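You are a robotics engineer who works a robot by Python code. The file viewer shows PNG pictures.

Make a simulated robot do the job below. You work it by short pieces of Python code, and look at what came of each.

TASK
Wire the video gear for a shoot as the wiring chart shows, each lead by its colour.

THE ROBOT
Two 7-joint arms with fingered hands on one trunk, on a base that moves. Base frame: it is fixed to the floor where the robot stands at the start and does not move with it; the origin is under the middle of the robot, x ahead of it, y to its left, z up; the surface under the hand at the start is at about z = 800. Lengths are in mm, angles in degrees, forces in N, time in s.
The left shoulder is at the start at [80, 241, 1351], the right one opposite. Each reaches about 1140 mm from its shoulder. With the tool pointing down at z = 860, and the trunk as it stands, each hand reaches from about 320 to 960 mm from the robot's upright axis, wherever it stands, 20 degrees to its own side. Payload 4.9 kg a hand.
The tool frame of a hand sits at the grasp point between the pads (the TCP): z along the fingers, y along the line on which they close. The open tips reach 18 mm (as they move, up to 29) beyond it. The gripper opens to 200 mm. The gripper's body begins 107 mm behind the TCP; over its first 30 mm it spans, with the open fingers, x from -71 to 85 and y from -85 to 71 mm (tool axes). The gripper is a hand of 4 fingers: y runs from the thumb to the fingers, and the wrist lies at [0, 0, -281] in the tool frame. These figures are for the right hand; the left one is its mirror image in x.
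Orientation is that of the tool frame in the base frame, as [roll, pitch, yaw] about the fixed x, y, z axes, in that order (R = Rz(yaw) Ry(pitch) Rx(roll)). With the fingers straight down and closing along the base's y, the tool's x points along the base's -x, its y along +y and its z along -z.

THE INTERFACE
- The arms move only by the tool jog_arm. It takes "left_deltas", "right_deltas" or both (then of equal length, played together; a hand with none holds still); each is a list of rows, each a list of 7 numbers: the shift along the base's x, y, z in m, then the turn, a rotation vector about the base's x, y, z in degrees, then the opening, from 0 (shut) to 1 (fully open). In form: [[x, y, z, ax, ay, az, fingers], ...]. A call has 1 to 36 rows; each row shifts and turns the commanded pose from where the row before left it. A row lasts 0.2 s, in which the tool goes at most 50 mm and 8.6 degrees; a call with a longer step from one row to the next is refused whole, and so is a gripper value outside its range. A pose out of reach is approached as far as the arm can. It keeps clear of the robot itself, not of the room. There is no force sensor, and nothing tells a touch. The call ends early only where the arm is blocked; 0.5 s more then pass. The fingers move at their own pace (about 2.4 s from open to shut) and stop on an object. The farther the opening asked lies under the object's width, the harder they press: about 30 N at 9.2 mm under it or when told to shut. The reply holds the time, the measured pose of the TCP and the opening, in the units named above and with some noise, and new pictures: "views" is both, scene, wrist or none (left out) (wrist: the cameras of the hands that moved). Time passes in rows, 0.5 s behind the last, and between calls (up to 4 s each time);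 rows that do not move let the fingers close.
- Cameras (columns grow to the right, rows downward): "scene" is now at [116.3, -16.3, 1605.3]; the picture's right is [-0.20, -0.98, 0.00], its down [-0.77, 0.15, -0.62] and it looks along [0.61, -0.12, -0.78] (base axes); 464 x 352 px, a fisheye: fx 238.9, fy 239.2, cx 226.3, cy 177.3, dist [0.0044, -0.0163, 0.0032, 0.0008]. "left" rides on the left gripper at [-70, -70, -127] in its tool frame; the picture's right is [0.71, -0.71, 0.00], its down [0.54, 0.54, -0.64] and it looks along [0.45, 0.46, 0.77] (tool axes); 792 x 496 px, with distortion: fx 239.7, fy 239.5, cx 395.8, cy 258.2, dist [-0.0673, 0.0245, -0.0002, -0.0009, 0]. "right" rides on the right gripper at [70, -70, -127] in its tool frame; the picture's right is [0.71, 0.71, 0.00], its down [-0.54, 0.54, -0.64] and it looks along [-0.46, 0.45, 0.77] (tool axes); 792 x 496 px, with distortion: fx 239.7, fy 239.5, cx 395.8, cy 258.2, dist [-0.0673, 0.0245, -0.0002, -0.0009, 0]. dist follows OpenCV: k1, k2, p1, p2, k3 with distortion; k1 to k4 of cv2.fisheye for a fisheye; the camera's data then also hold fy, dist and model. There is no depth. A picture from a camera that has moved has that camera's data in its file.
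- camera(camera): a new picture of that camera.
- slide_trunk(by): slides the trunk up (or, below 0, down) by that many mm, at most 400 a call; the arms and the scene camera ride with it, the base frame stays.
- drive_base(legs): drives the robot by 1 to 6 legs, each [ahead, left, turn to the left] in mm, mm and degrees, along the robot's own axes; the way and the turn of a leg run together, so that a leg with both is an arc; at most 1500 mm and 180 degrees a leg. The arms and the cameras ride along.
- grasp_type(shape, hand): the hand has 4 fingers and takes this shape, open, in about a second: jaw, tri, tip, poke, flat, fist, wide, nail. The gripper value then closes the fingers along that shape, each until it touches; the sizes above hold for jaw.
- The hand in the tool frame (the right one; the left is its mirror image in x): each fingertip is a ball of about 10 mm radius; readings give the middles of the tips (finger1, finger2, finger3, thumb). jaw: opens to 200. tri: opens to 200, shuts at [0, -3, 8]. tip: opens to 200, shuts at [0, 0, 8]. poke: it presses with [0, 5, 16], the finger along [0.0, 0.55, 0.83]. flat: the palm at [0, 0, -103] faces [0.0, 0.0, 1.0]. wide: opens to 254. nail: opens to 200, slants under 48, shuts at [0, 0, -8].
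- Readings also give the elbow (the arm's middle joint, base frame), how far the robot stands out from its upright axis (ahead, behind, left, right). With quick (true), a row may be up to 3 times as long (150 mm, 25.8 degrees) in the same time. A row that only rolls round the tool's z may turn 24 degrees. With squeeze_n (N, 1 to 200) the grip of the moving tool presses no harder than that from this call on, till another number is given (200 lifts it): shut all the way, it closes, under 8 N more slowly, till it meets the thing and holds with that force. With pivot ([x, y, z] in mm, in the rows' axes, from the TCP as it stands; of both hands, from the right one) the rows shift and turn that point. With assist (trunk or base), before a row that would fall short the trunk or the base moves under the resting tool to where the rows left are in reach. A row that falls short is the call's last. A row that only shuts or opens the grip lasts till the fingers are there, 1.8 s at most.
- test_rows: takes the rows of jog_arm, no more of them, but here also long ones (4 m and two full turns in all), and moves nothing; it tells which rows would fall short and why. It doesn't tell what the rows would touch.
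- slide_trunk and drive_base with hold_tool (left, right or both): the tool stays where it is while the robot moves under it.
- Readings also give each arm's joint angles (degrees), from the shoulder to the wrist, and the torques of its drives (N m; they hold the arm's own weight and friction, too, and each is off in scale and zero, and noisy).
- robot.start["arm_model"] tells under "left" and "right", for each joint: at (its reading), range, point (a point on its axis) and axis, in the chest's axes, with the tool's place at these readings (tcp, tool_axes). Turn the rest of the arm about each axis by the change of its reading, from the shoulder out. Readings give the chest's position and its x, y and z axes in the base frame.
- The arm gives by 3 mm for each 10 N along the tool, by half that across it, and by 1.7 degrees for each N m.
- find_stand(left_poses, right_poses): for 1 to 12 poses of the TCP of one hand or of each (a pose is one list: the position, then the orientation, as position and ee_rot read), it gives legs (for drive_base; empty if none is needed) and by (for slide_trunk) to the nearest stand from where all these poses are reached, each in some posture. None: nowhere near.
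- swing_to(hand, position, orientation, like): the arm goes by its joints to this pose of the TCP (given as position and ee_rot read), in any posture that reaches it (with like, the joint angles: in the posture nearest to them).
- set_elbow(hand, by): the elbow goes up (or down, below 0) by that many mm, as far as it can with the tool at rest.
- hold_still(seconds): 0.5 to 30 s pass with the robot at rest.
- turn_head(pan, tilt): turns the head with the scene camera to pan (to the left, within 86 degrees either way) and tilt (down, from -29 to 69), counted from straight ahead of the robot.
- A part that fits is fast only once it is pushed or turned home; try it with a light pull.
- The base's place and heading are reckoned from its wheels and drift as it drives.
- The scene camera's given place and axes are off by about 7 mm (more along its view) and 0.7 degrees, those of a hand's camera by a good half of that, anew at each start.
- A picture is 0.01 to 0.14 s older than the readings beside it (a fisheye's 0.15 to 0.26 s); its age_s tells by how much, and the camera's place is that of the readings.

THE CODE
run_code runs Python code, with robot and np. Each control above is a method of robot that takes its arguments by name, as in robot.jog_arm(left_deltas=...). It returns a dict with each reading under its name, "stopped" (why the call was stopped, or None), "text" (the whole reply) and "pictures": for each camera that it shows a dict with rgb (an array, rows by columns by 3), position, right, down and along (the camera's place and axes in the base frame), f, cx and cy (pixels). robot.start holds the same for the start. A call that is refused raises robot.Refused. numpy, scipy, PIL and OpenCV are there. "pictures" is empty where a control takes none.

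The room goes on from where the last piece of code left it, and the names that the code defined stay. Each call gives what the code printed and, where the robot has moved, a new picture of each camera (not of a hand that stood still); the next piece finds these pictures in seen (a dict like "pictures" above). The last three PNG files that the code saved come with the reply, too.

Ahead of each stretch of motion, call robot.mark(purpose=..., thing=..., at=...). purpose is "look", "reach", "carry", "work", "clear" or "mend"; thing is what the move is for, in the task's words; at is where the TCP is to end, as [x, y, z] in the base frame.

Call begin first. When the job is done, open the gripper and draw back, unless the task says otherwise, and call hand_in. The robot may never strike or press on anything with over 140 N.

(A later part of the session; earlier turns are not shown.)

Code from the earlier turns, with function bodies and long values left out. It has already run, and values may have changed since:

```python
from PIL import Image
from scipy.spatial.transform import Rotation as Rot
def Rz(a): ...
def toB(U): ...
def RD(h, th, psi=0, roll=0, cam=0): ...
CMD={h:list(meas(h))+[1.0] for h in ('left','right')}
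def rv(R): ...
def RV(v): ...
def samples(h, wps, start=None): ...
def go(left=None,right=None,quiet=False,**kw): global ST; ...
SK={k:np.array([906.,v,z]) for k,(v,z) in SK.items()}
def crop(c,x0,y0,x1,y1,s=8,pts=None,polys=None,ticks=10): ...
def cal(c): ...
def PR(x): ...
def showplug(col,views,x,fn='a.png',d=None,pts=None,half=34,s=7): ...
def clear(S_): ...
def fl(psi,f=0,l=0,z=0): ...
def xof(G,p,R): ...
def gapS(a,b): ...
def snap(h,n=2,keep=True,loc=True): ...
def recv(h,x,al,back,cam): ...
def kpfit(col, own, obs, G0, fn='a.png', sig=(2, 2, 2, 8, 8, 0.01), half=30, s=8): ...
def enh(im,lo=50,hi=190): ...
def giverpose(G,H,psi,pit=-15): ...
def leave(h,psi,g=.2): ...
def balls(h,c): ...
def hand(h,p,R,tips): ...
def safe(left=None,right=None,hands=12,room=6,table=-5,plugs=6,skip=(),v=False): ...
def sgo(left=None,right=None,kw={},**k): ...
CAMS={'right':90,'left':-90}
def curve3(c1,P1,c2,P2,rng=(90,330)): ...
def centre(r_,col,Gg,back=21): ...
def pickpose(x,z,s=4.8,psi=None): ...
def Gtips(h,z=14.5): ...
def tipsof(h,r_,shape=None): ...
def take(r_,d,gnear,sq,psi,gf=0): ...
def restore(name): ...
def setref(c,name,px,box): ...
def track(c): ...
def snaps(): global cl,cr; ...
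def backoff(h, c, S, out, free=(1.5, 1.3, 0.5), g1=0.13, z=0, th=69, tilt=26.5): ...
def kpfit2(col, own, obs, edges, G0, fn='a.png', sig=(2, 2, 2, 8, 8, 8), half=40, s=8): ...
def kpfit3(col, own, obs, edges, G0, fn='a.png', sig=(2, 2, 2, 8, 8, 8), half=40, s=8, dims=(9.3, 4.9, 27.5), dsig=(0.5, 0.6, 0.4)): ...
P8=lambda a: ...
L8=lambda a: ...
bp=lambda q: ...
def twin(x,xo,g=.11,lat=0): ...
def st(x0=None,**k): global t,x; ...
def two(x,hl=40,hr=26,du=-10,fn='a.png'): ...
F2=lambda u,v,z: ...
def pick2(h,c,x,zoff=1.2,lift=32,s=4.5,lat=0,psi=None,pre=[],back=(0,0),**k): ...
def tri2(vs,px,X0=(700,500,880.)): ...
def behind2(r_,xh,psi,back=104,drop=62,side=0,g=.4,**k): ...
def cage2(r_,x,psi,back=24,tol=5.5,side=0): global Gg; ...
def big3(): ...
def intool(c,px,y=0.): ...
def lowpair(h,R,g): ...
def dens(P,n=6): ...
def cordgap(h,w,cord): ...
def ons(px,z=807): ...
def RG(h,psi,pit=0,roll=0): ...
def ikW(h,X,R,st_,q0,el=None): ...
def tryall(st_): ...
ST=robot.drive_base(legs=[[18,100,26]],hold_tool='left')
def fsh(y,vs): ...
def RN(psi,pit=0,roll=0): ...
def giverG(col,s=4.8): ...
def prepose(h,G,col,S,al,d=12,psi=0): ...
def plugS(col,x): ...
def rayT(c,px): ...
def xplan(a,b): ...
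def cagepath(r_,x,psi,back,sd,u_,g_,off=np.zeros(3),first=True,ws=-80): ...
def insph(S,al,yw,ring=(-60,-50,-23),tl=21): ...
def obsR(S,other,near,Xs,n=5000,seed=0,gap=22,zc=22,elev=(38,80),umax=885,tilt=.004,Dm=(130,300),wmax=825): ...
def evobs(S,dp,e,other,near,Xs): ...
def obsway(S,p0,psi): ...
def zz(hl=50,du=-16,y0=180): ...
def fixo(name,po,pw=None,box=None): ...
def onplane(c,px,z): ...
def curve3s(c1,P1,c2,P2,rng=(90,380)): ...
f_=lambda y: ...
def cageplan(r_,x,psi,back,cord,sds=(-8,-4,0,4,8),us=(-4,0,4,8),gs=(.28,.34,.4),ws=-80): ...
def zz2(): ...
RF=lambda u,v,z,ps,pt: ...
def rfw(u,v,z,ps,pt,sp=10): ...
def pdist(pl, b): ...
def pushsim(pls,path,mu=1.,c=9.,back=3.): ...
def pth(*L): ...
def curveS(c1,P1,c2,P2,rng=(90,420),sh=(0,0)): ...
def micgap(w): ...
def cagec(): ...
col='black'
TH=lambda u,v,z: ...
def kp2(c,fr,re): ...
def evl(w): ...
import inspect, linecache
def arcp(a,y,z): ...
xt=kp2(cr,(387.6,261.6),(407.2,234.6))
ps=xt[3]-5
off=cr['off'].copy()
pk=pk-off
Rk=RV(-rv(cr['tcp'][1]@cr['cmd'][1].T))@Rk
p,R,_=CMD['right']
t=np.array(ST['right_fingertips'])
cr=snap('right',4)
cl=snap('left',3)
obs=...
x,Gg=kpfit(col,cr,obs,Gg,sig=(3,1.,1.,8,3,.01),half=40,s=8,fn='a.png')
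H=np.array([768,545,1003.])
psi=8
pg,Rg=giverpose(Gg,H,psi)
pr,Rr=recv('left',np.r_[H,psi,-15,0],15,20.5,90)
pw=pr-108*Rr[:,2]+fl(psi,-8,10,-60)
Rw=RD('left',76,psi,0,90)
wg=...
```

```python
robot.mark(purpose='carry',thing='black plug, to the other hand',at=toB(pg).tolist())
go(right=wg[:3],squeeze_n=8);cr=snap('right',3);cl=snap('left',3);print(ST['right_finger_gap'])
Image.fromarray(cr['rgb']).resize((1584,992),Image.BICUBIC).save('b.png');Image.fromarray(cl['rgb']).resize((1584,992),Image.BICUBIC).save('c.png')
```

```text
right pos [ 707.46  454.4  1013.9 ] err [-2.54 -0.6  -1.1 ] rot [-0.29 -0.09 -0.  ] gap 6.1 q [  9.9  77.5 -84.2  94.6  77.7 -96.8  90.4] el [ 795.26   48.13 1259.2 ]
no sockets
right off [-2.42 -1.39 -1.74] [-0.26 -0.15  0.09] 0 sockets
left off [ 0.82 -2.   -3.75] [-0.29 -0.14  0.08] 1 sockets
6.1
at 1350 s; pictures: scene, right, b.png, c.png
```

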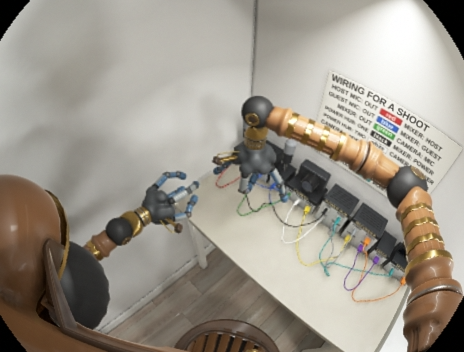

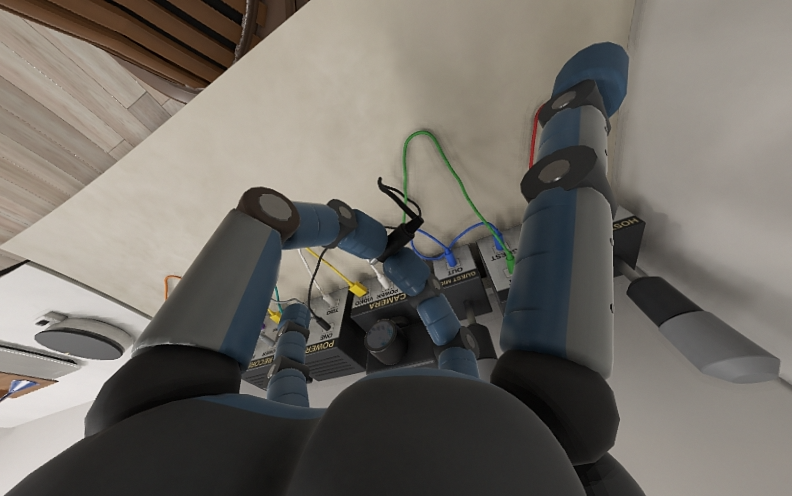

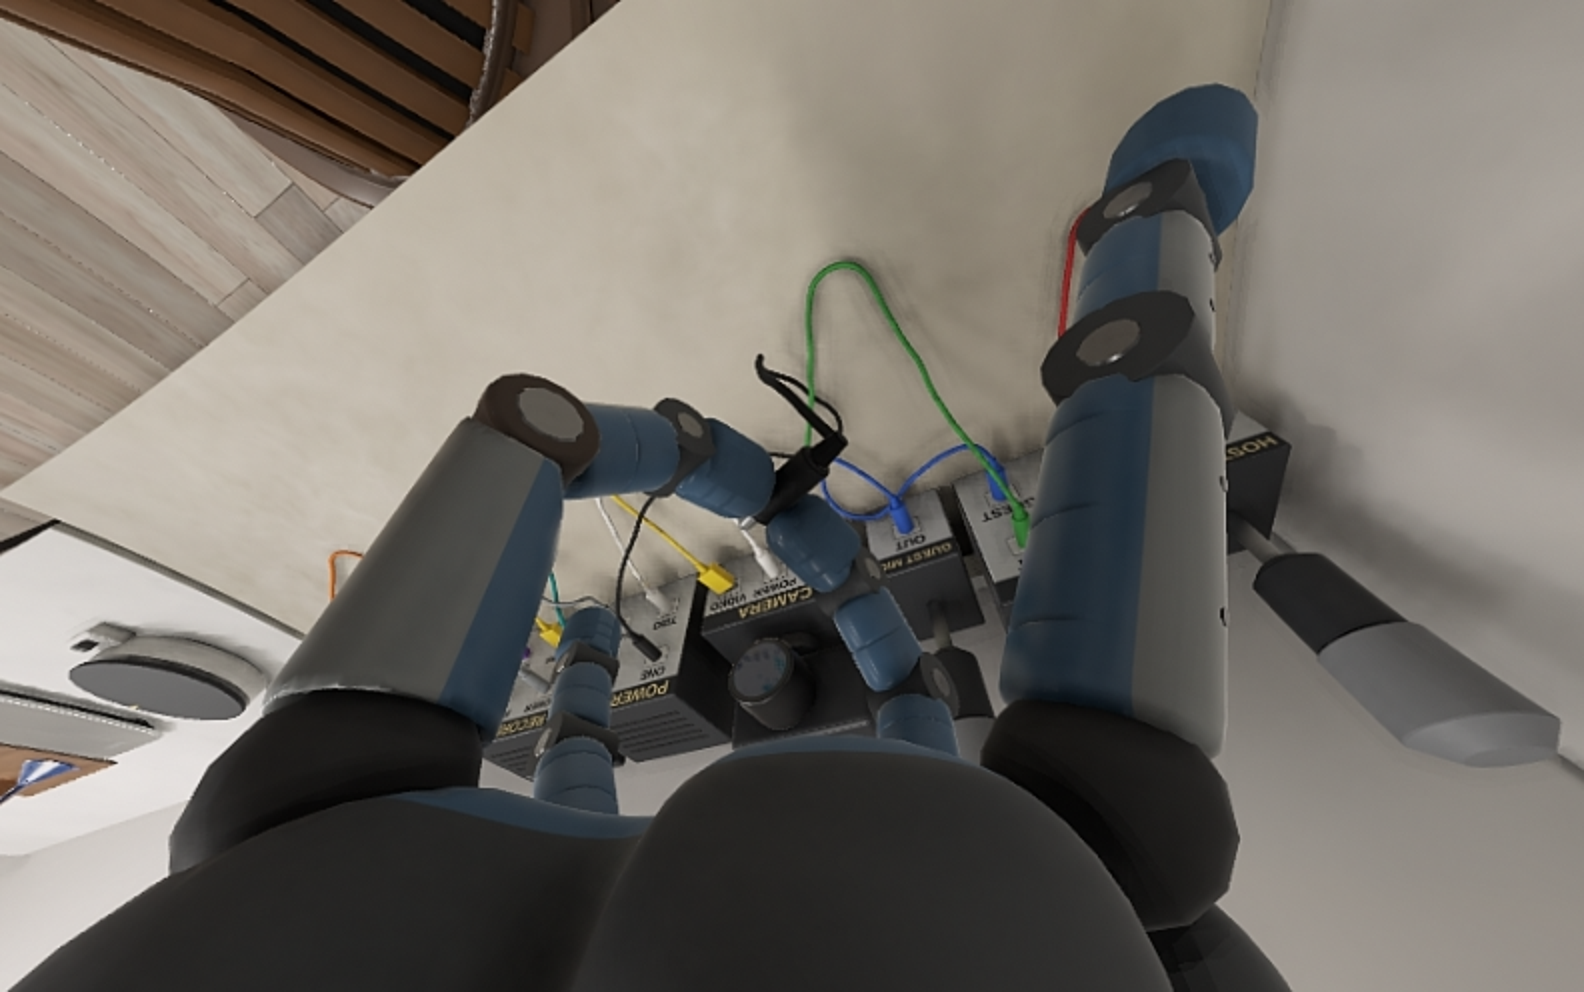

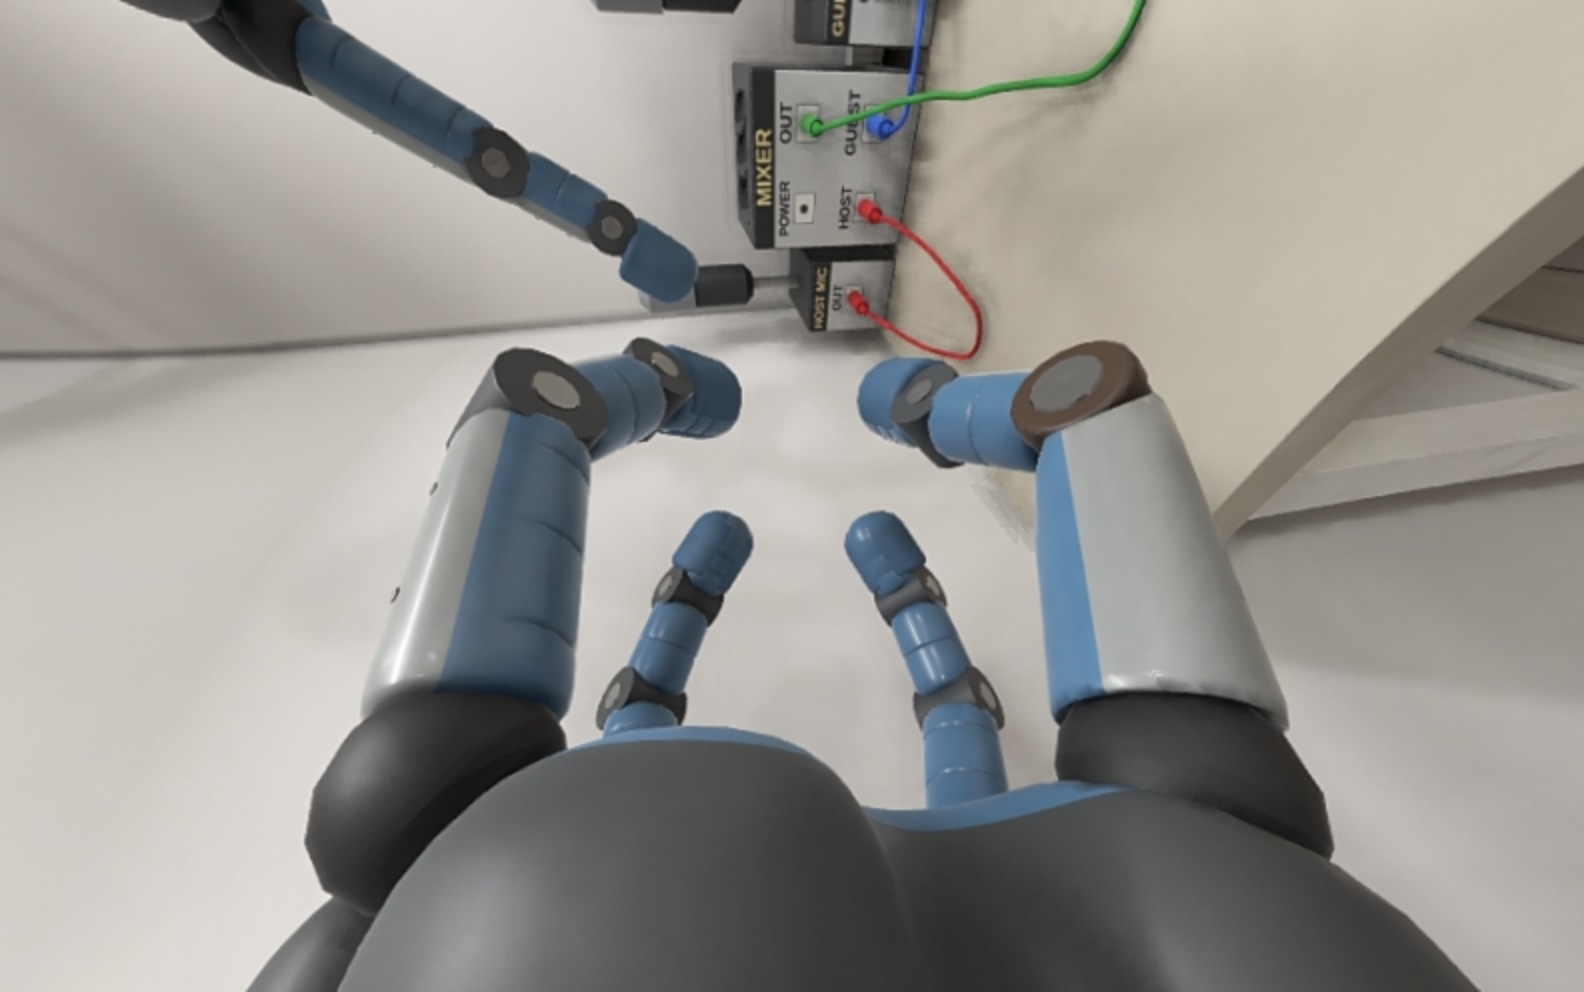

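```python
wl=[(None,None,None)]*7+[((590,575,950),Rw,.36,20,6),(pw,Rw,.4,16,6)]
robot.mark(purpose='carry',thing='black plug, to the other hand',at=toB(pg).tolist())
sgo(right=wg[3:],left=wl,hands=7,kw=dict(squeeze_n=8),v=True);C=snaps();xh=xof(Gg,*cr['tcp']);print(xh,ST['right_finger_gap'])
showplug(col,[cr,cl],xh,'a.png',half=40,s=8)
Image.fromarray(enh(crop(cal(cr),240,30,540,330,4),10,200)).save('b.png')
Image.fromarray(enh(crop(cal(cl),260,0,700,320,3),10,230)).save('c.png')
```

```text
{'r:mixer': (18.5, 14, 36)} 15 rows
left [-78. -58.  42. 133. -37. -32.  58.   0.] [-55. -58.  49. 135.  27. -12. 123.   0.]
right [ -5.  77. -84.  53.  78. -97. -14.   0.] [ 10.  77. -75.  92.  85. -94.  81.   0.]
left pos [638.74 536.7  941.8 ] err [ 1.29 -0.05 -2.92] rot [0.12 0.03 0.22] gap 78.8 q [-48.3 -38.9  37.4 133.2  11.6 -23.9  56. ] el [-44.36 449.75 979.2 ]
right pos [771.07 545.97 995.1 ] err [-2.87  0.49 -1.32] rot [0.38 0.04 0.2 ] gap 6.1 q [ -3.9  78.8 -80.   55.1  89.7 -94.4 -12.5] el [ 748.36  143.24 1272.3 ]
left off [ 1.88 -0.31 -3.14] [0.13 0.04 0.2 ] 1 sockets
right off [-3.61  0.52 -1.59] [0.41 0.08 0.23] 1 sockets
[ 764.19  545.28 1001.2     9.01  -12.98    1.12] 6.1
at 1353 s; pictures: scene, right, left, a.png, b.png, c.png
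```

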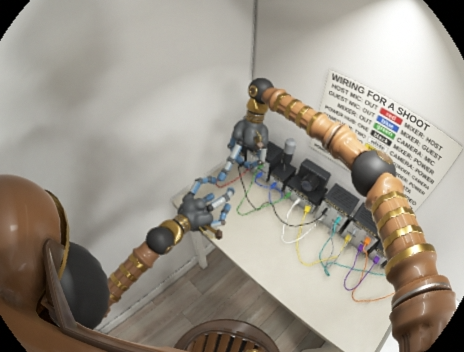

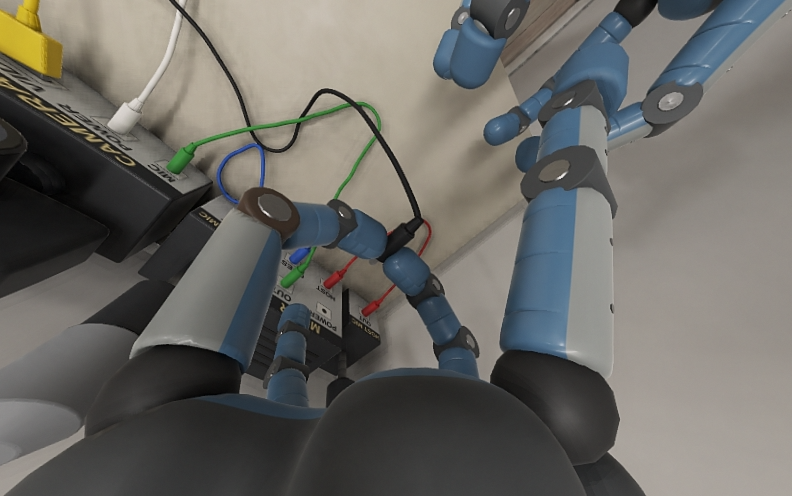

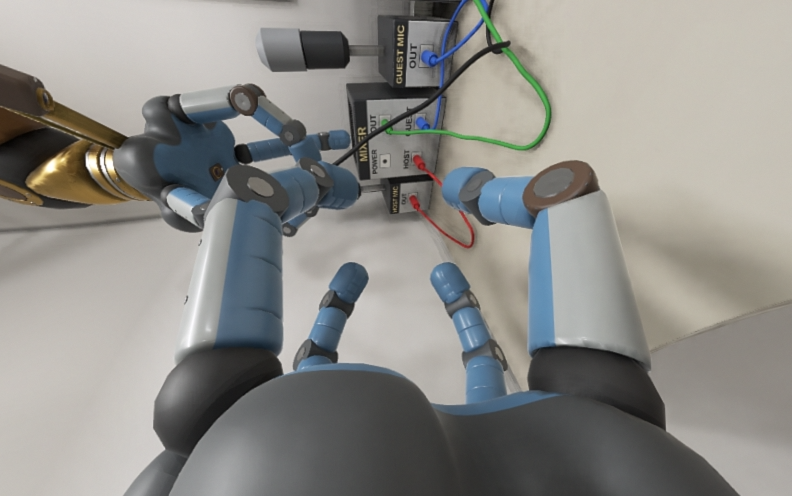

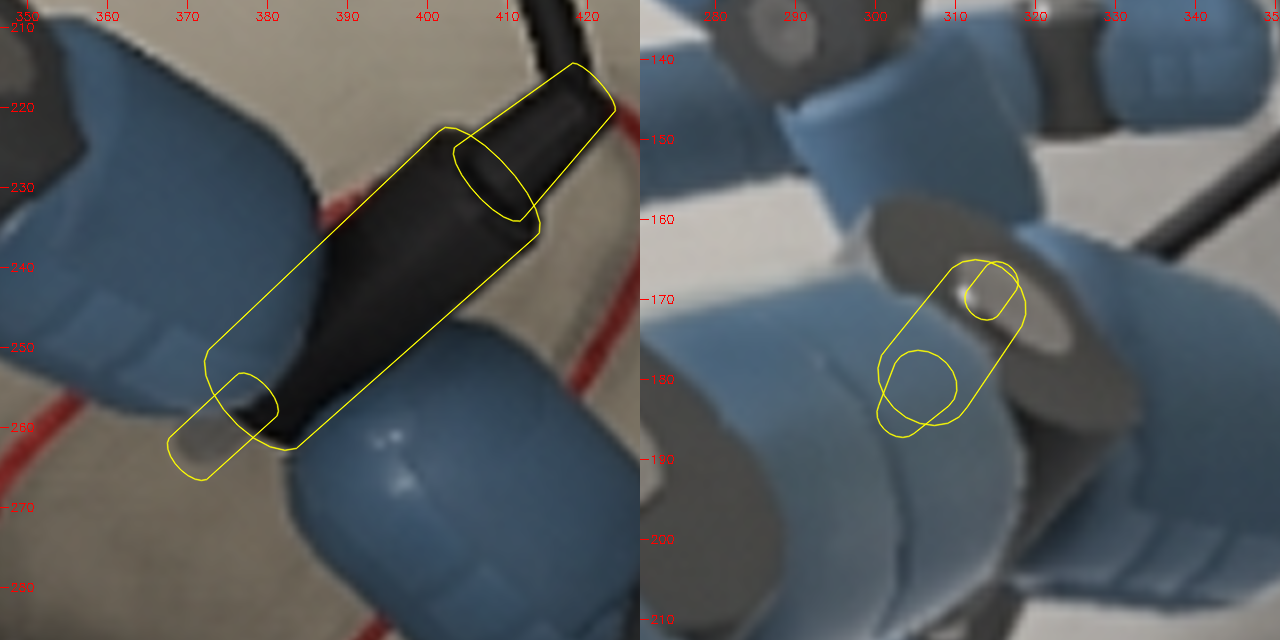

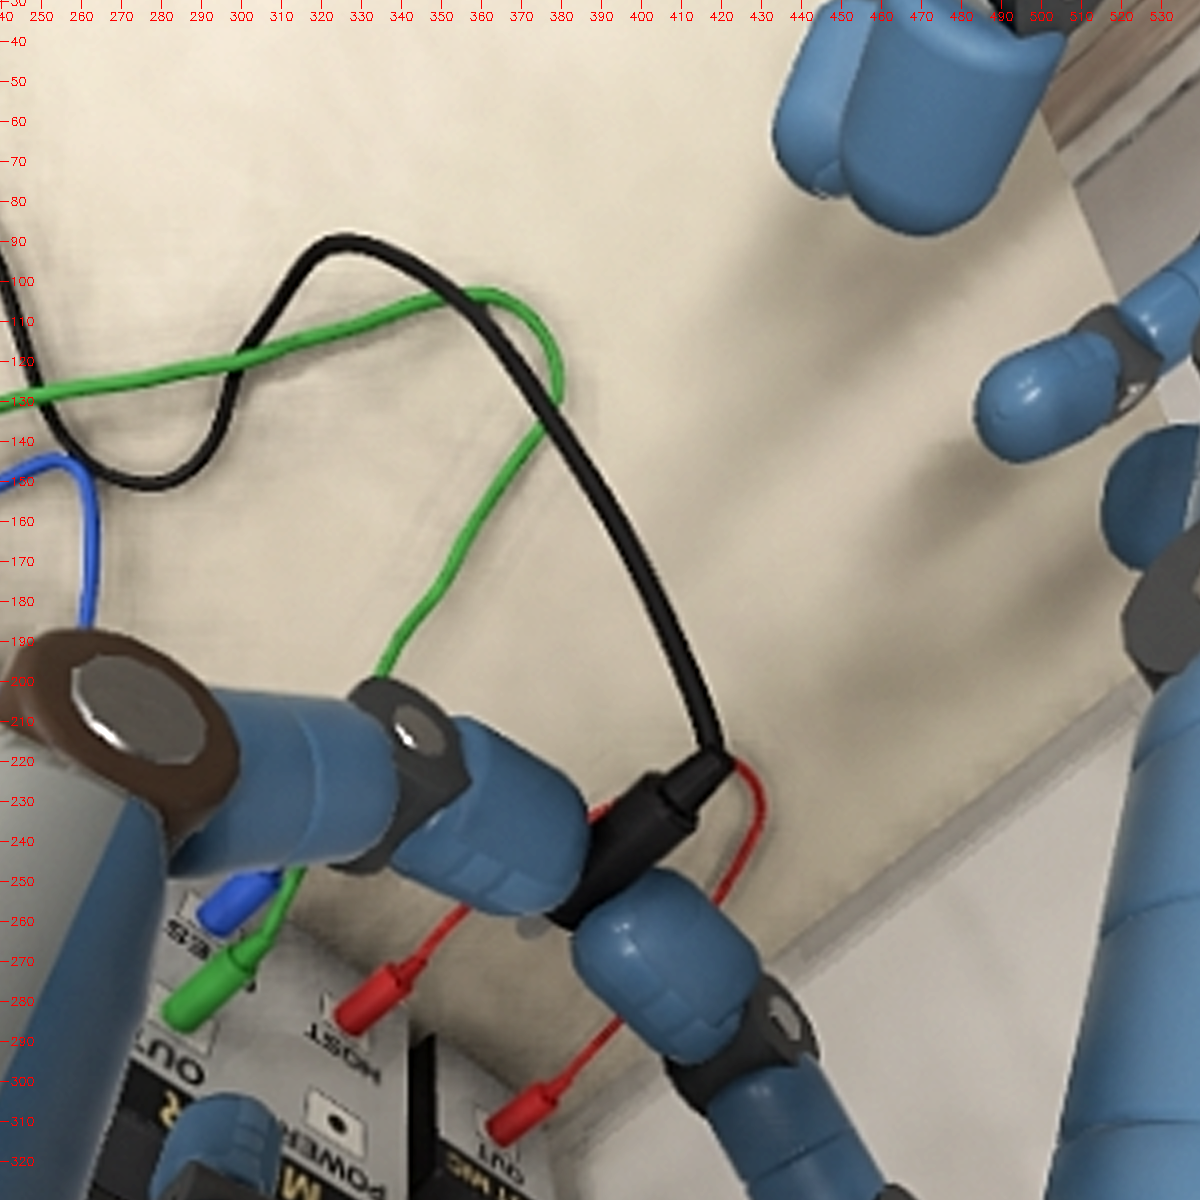

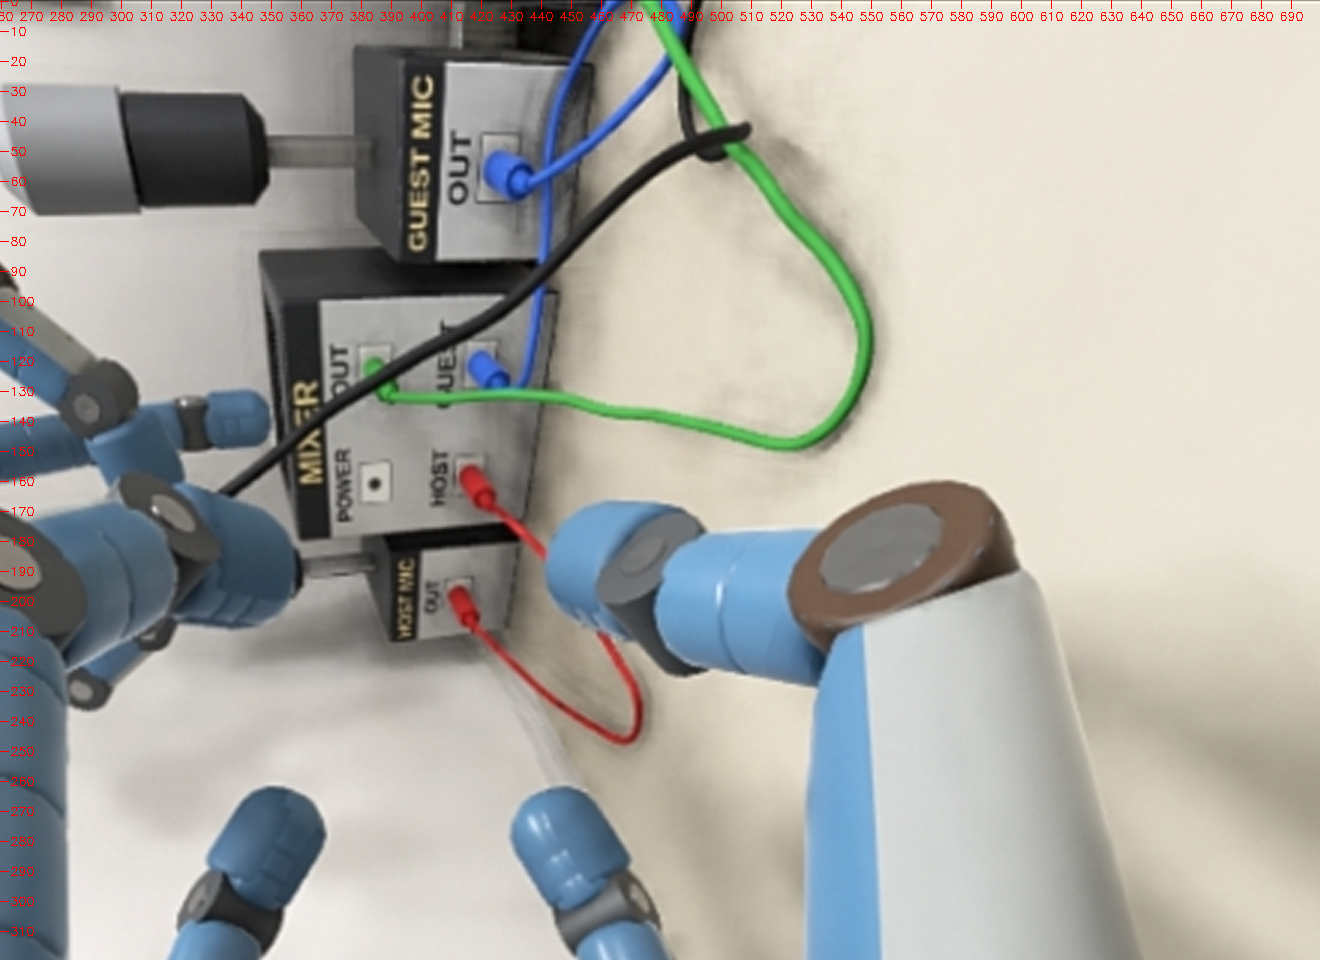

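```python
PRr=[(416,210),(412,200),(405,183),(397,167),(388,151),(377,133),(364,113),(351,100),(338,93)]
PLl=[(303,185),(336,163),(360,143),(385,126),(410,112),(432,99),(450,81),(468,63),(488,48),(505,43)]
Y=curve3(cr,PRr,cl,PLl,rng=(100,380));print(np.c_[(Y[:,:3]-xh[:3])@Rz(psi),Y[:,3]].round(1))
x=xh;CORD=dens(np.r_[[x[:3]-24.65*PR(x)[:,0]],Y[:,:3]])
for sds,us in (((-28,-22,-16,-10,-4),(-6,0,6,12,18)),((0,6,12,18),(-18,-12,-6,0))):
    b_=cageplan('left',x,psi,25,CORD,sds=sds,us=us,gs=(.28,.34,.4,.46),ws=10);w=cagepath('left',x,psi,25,*b_,ws=10);print(b_,cordgap('left',w,CORD))
    try: safe(left=w,hands=-3)
    except RuntimeError as e: print(e)
```

```text
[[ -25.3   -3.2   -0.5    0.3]
 [ -28.    -7.3   -6.1    0.3]
 [ -32.5  -14.4  -16.7    0.3]
 [ -36.6  -21.9  -28.7    0.1]
 [ -40.5  -30.8  -40.8    0.4]
 [ -45.   -42.1  -56.8    0.3]
 [ -50.5  -56.3  -81.6    0.3]
 [ -52.6  -69.8 -106.5    0.1]
 [ -50.4  -81.9 -122.1    0.3]]
[(3, -4, -34, -28, 6, 0.46), (3, -4, -34, -28, 6, 0.4), (3, -4, -34, -28, 6, 0.34), (3, -4, -34, -28, 6, 0.28), (3, -4, -40, -28, 12, 0.46), (3, -4, -40, -28, 12, 0.4), (3, -4, -40, -28, 12, 0.34), (3, -4, -40, -28, 12, 0.28)]
(-28, 6, 0.46) [(76, 76, 0), (66, 66, 54), (58, 58, 54), (48, 48, 54), (38, 38, 54), (32, 32, 54), (25, 25, 36), (20, 20, 36), (16, 16, 36), (13, 13, 54), (6, 6, 36), (5, 5, 54), (3, 3, 56), (3, 0, 58), (3, -1, 59), (5, -2, 61), (9, -4, 62)]
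{'b:hands': (-6.7, 3, 21, 2)} 17 rows
{('b', 'hands'): (-6.7, 3, 21, 2)}
[(-5, -11, -36, 18, -18, 0.46), (-5, -11, -36, 18, -18, 0.4), (-5, -11, -36, 18, -18, 0.34), (-5, -11, -36, 18, -18, 0.28), (-6, -6, 0, 0, 0, 0.46), (-6, -6, 0, 0, 0, 0.4), (-6, -6, 0, 0, 0, 0.34), (-6, -6, 0, 0, 0, 0.28)]
(18, -18, 0.46) [(74, 74, 0), (69, 69, 0), (63, 63, 54), (49, 49, 54), (35, 35, 54), (22, 22, 54), (19, 19, 54), (12, 12, 54), (5, 5, 54), (0, 0, 54), (-1, -2, 55), (-5, -6, 56), (-5, -10, 57), (-2, -11, 58), (0, -9, 59), (4, -6, 61), (9, -4, 62)]
{'b:hands': (3.2, 16, 72, 0)} 17 rows
at 1353 s; pictures: scene
```

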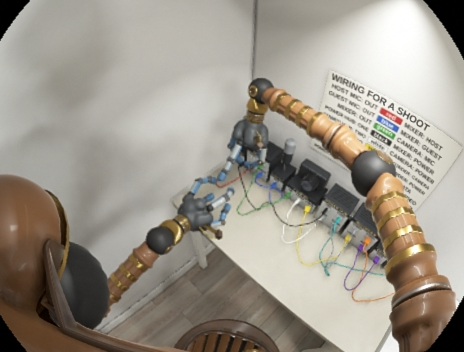

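```python
RS=hand('right',CMD['right'][0],CMD['right'][1],np.array(ST['right_fingertips']))
def cp2(sd1,sd2,u1,u2,g_,roll=0,off=np.zeros(3),back=24.7):
    Rr=RD('left',90,psi,0,CAMS['left']);pc=x[:3]+PR(x)[:,0]*(13.85-back)-8*Rr[:,2]+off;Q=lambda a:RV(Rr[:,2]*a)
    return [(pc+fl(psi,-102,sd1*.6,-38+u1*.5),RD('left',81,psi,0,CAMS['left']),g_,22),(pc+fl(psi,-62,sd1,u1-2),Q(roll)@Rr,g_,18,4.7),(pc+fl(psi,-32,sd2,u2),Q(roll)@Rr,min(g_,.31),10),(pc+fl(psi,-14,sd2*.36,u2*.36),Q(roll*.6)@Rr,.205,7),(pc,Rr,.155,6)]
out=[]
for sd1 in (-8,-14,-20):
  for sd2 in (-14,-20):
    for u1 in (-8,0):
      for u2 in (0,6):
        for g_ in (.3,.36):
            w=cp2(sd1,sd2,u1,u2,g_);cg=np.array(cordgap('left',w,CORD));hg=min(gapS(hand('left',p_,R_,tipsof('left',10+100*gg)),RS)[0] for p_,R_,gg in samples('left',w)[:-2])
            out.append((int(cg[:-2,0].min()),int(cg[:,1].min()),round(float(hg),1),sd1,sd2,u1,u2,g_))
out.sort(key=lambda o:-(min(o[0],4)+min(o[2],6)));print(out[:12])
```

```text
[(2, -4, 7.8, -8, -14, -8, 6, 0.3), (2, -4, 7.8, -8, -14, -8, 6, 0.36), (2, -4, 7.8, -8, -14, 0, 6, 0.3), (2, -4, 7.8, -8, -14, 0, 6, 0.36), (2, -4, 6.7, -14, -14, -8, 6, 0.36), (2, -4, 5.7, -14, -14, 0, 6, 0.36), (2, -4, 5.4, -14, -14, -8, 6, 0.3), (2, -4, 4.1, -14, -14, 0, 6, 0.3), (0, -4, 7.5, -8, -14, -8, 0, 0.3), (0, -4, 7.7, -8, -14, -8, 0, 0.36), (0, -4, 7.5, -8, -14, 0, 0, 0.3), (0, -4, 7.7, -8, -14, 0, 0, 0.36)]
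at 1353 s; pictures: none, as the robot has not moved
```

```python
o_=-cl['off']*[.5,.9,.6]-Rz(psi)[:,0]*.3;w=cp2(-10,-16,-4,8,.34,off=o_);cg=cordgap('left',w,CORD);print(cg)
robot.mark(purpose='reach',thing='black plug, from the other hand',at=toB(w[-1][0]).tolist())
sgo(left=w,hands=-1,kw=dict(quiet=True));d=centre('left',col,Gg,24.7);print(d,ST['right_finger_gap'])
Image.fromarray(enh(crop(cal(cl),340,170,480,300,7,ticks=5),0,170)).save('b.png');Image.fromarray(enh(crop(cal(cr),330,150,480,290,7,ticks=5),0,170)).save('c.png')
```

```text
[(61, 61, 0), (59, 59, 54), (46, 46, 54), (33, 33, 54), (23, 23, 54), (18, 18, 54), (15, 15, 54), (13, 13, 54), (14, 14, 54), (7, 7, 36), (5, 5, 54), (3, 3, 54), (2, 1, 57), (1, -1, 59), (4, -2, 61), (7, -3, 62)]
{'b:hands': (3.4, 15, 72, 0)} 16 rows
no sockets
left off [-0.29  1.14 -0.77] [-0.26  0.17  0.17] 0 sockets
right off [-3.24  0.08 -1.26] [0.31 0.06 0.23] 1 sockets
ring error [-0.93 -1.99  1.63] [[-25.1, 0.3, 8.1], [0.4, 25.4, 8.1], [24.4, 0.3, 7.6], [-0.2, -24.9, 7.9]]
[ 1.9  -1.82 -0.75] 6.1
at 1357 s; pictures: scene, left, a.png, b.png, c.png
```

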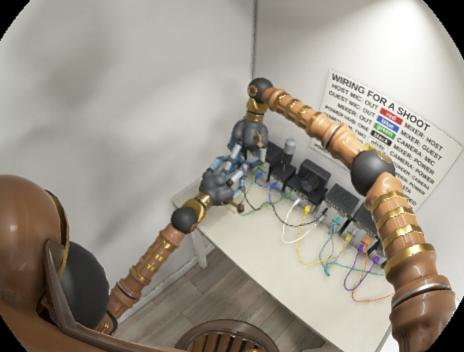

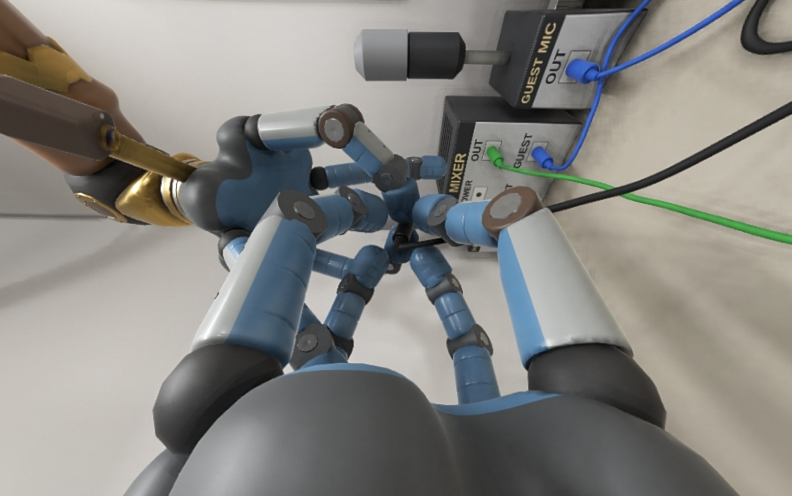

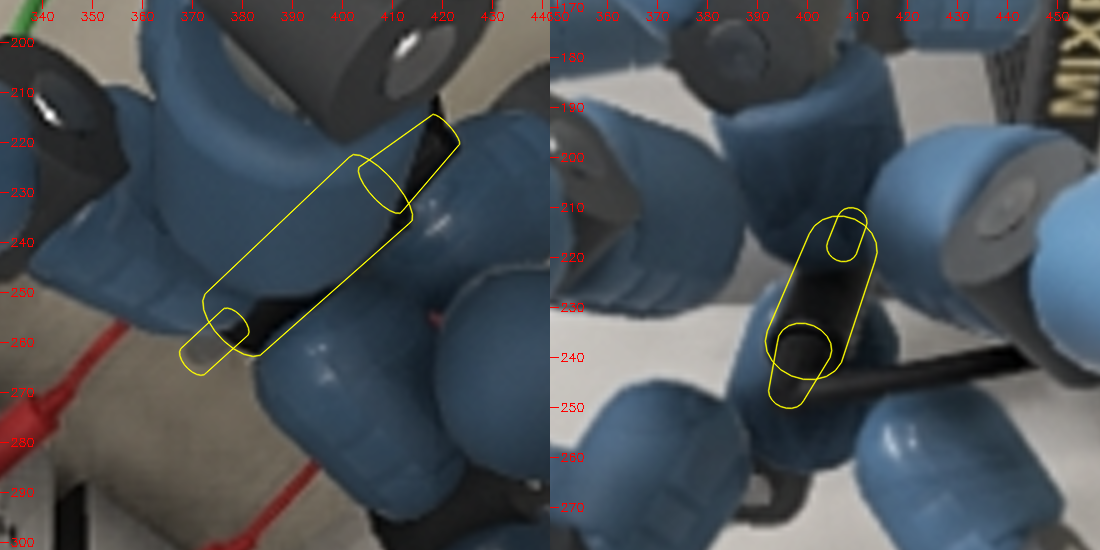

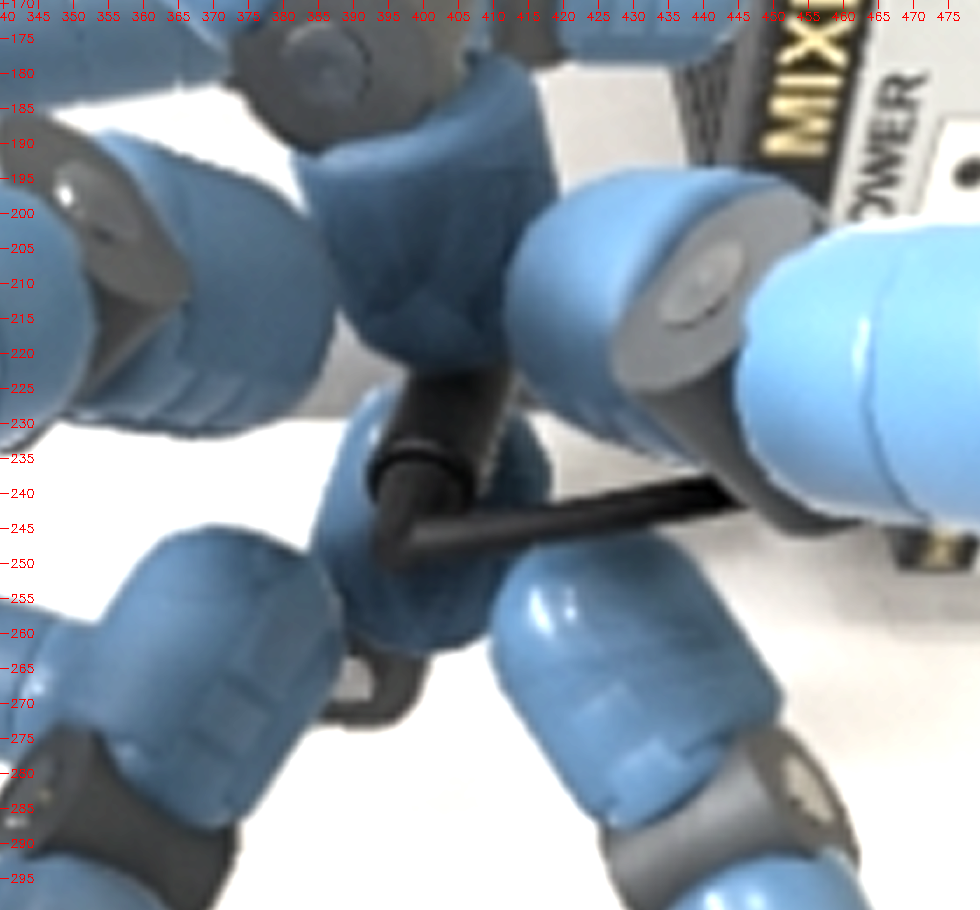

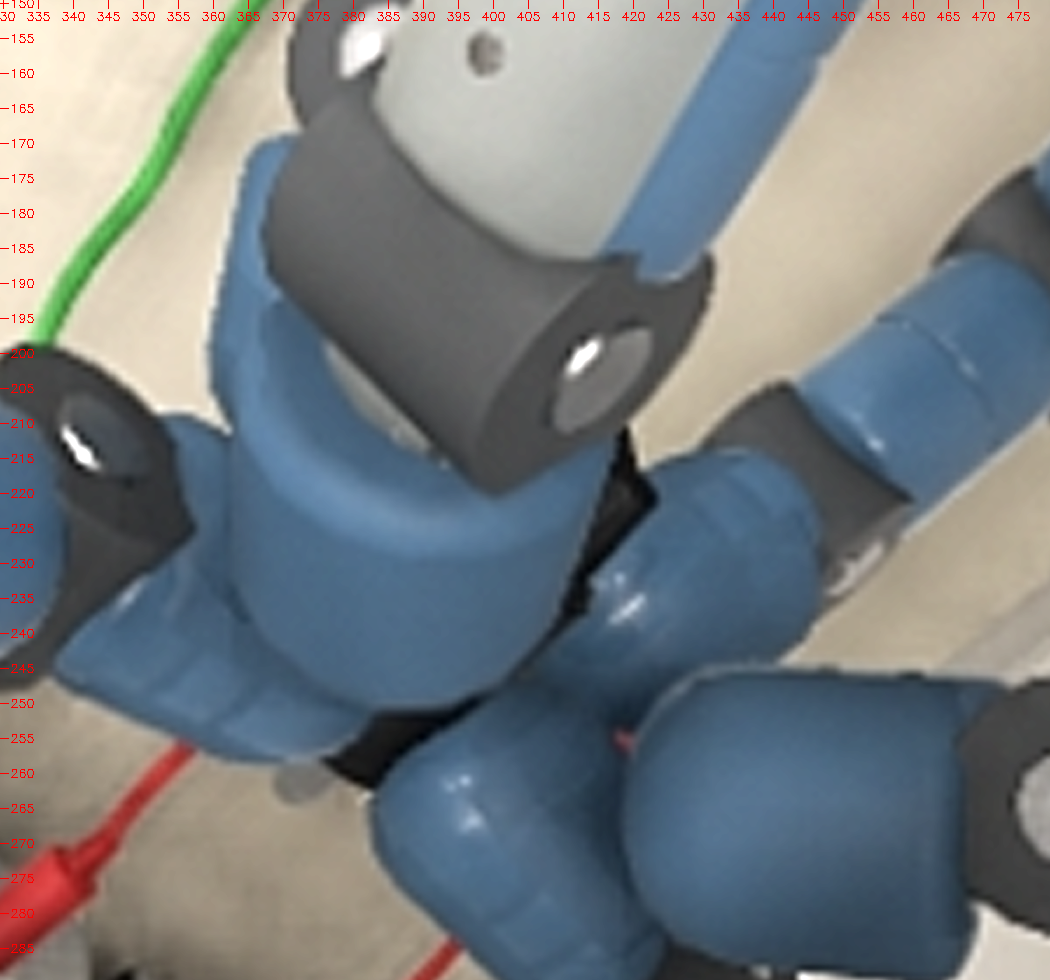

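```python
t=take('left',d+[-.5,0,0],.12,10,psi,0);rr_=np.hypot(t[:,0],t[:,1]);print(rr_)
assert min(rr_[0]+rr_[2],rr_[1]+rr_[3])<32
wl=leave('right',6);cc=[min((v_[0],k_) for k_,v_ in clear(hand('right',p_,R_,tipsof('right',10+100*g_))).items()) for p_,R_,g_ in samples('right',wl)];print(cc,micgap(wl));assert min(cc)[0]>8 and min(micgap(wl))>10
robot.mark(purpose='clear',thing=col+' plug, handed over',at=toB(wl[-1][0]).tolist())
go(right=wl,squeeze_n=200);t=np.array(ST['left_fingertips']);print('cage',t.tolist(),np.hypot(t[:,0],t[:,1]));Gc=Gtips('left',18.5)
cl=snap('left',6);cr=snap('right',4);showplug(col,[cr,cl],xof(Gc,*cl['tcp']),half=40,s=8)
Image.fromarray(np.hstack([enh(crop(cal(cl),380,200,420,265,14,ticks=5),0,150),enh(crop(cal(cr),380,160,445,225,14,ticks=5),0,170)])).save('b.png')
S=Sx=SK['mPOWER'];oth=insph(S,12.5,0);near=oth[:len(oth)//3*2];Xs=[S+[-4,0,0],S+[-20,0,4],S+[-32,0,7]]
for dp,e in (((-150,-82,131),(61,28,45)),): evobs(S,dp,e,oth,near,Xs)
```

```text
cage [[-14.2, -0.4, 8.5], [-0.7, 13.5, 9.9], [12.0, -1.3, 9.0], [-0.2, -11.4, 7.3]]
[14.21 13.52 12.07 11.4 ]
[(np.float64(18.996879966131246), 'mixer'), (np.float64(33.996879966131246), 'mixer'), (np.float64(37.52455551723199), 'back')] [69, 63, 61]
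right pos [ 809.18  551.41 1052.8 ] err [-2.54  1.96  1.38] rot [0.19 0.02 0.25] gap 39.2 q [ -6.4  83.5 -78.2  46.4  91.4 -98.2 -17.8] el [ 742.45  164.41 1307.5 ]
cage [[-13.1, 0.3, 7.7], [-0.7, 13.5, 9.9], [12.0, -1.3, 9.0], [-0.2, -11.4, 7.3]] [13.1  13.52 12.07 11.4 ]
no sockets
left off [-0.73  0.98 -1.32] [-0.24  0.26 -0.01] 0 sockets
right off [-3.5   2.49  0.5 ] [0.25 0.01 0.23] 1 sockets
(-150, -82, 131) (61, 28, 45) px [108.  75.] mm [2.7 1.6 1.7] cam [ -74. -223.  137.] free 21 4 gap 32 (48, 'mic2') [ 24.  64. -78.  85. 101. -62. -88.] 0.0
at 1361 s; pictures: scene, right, left, a.png, b.png
```

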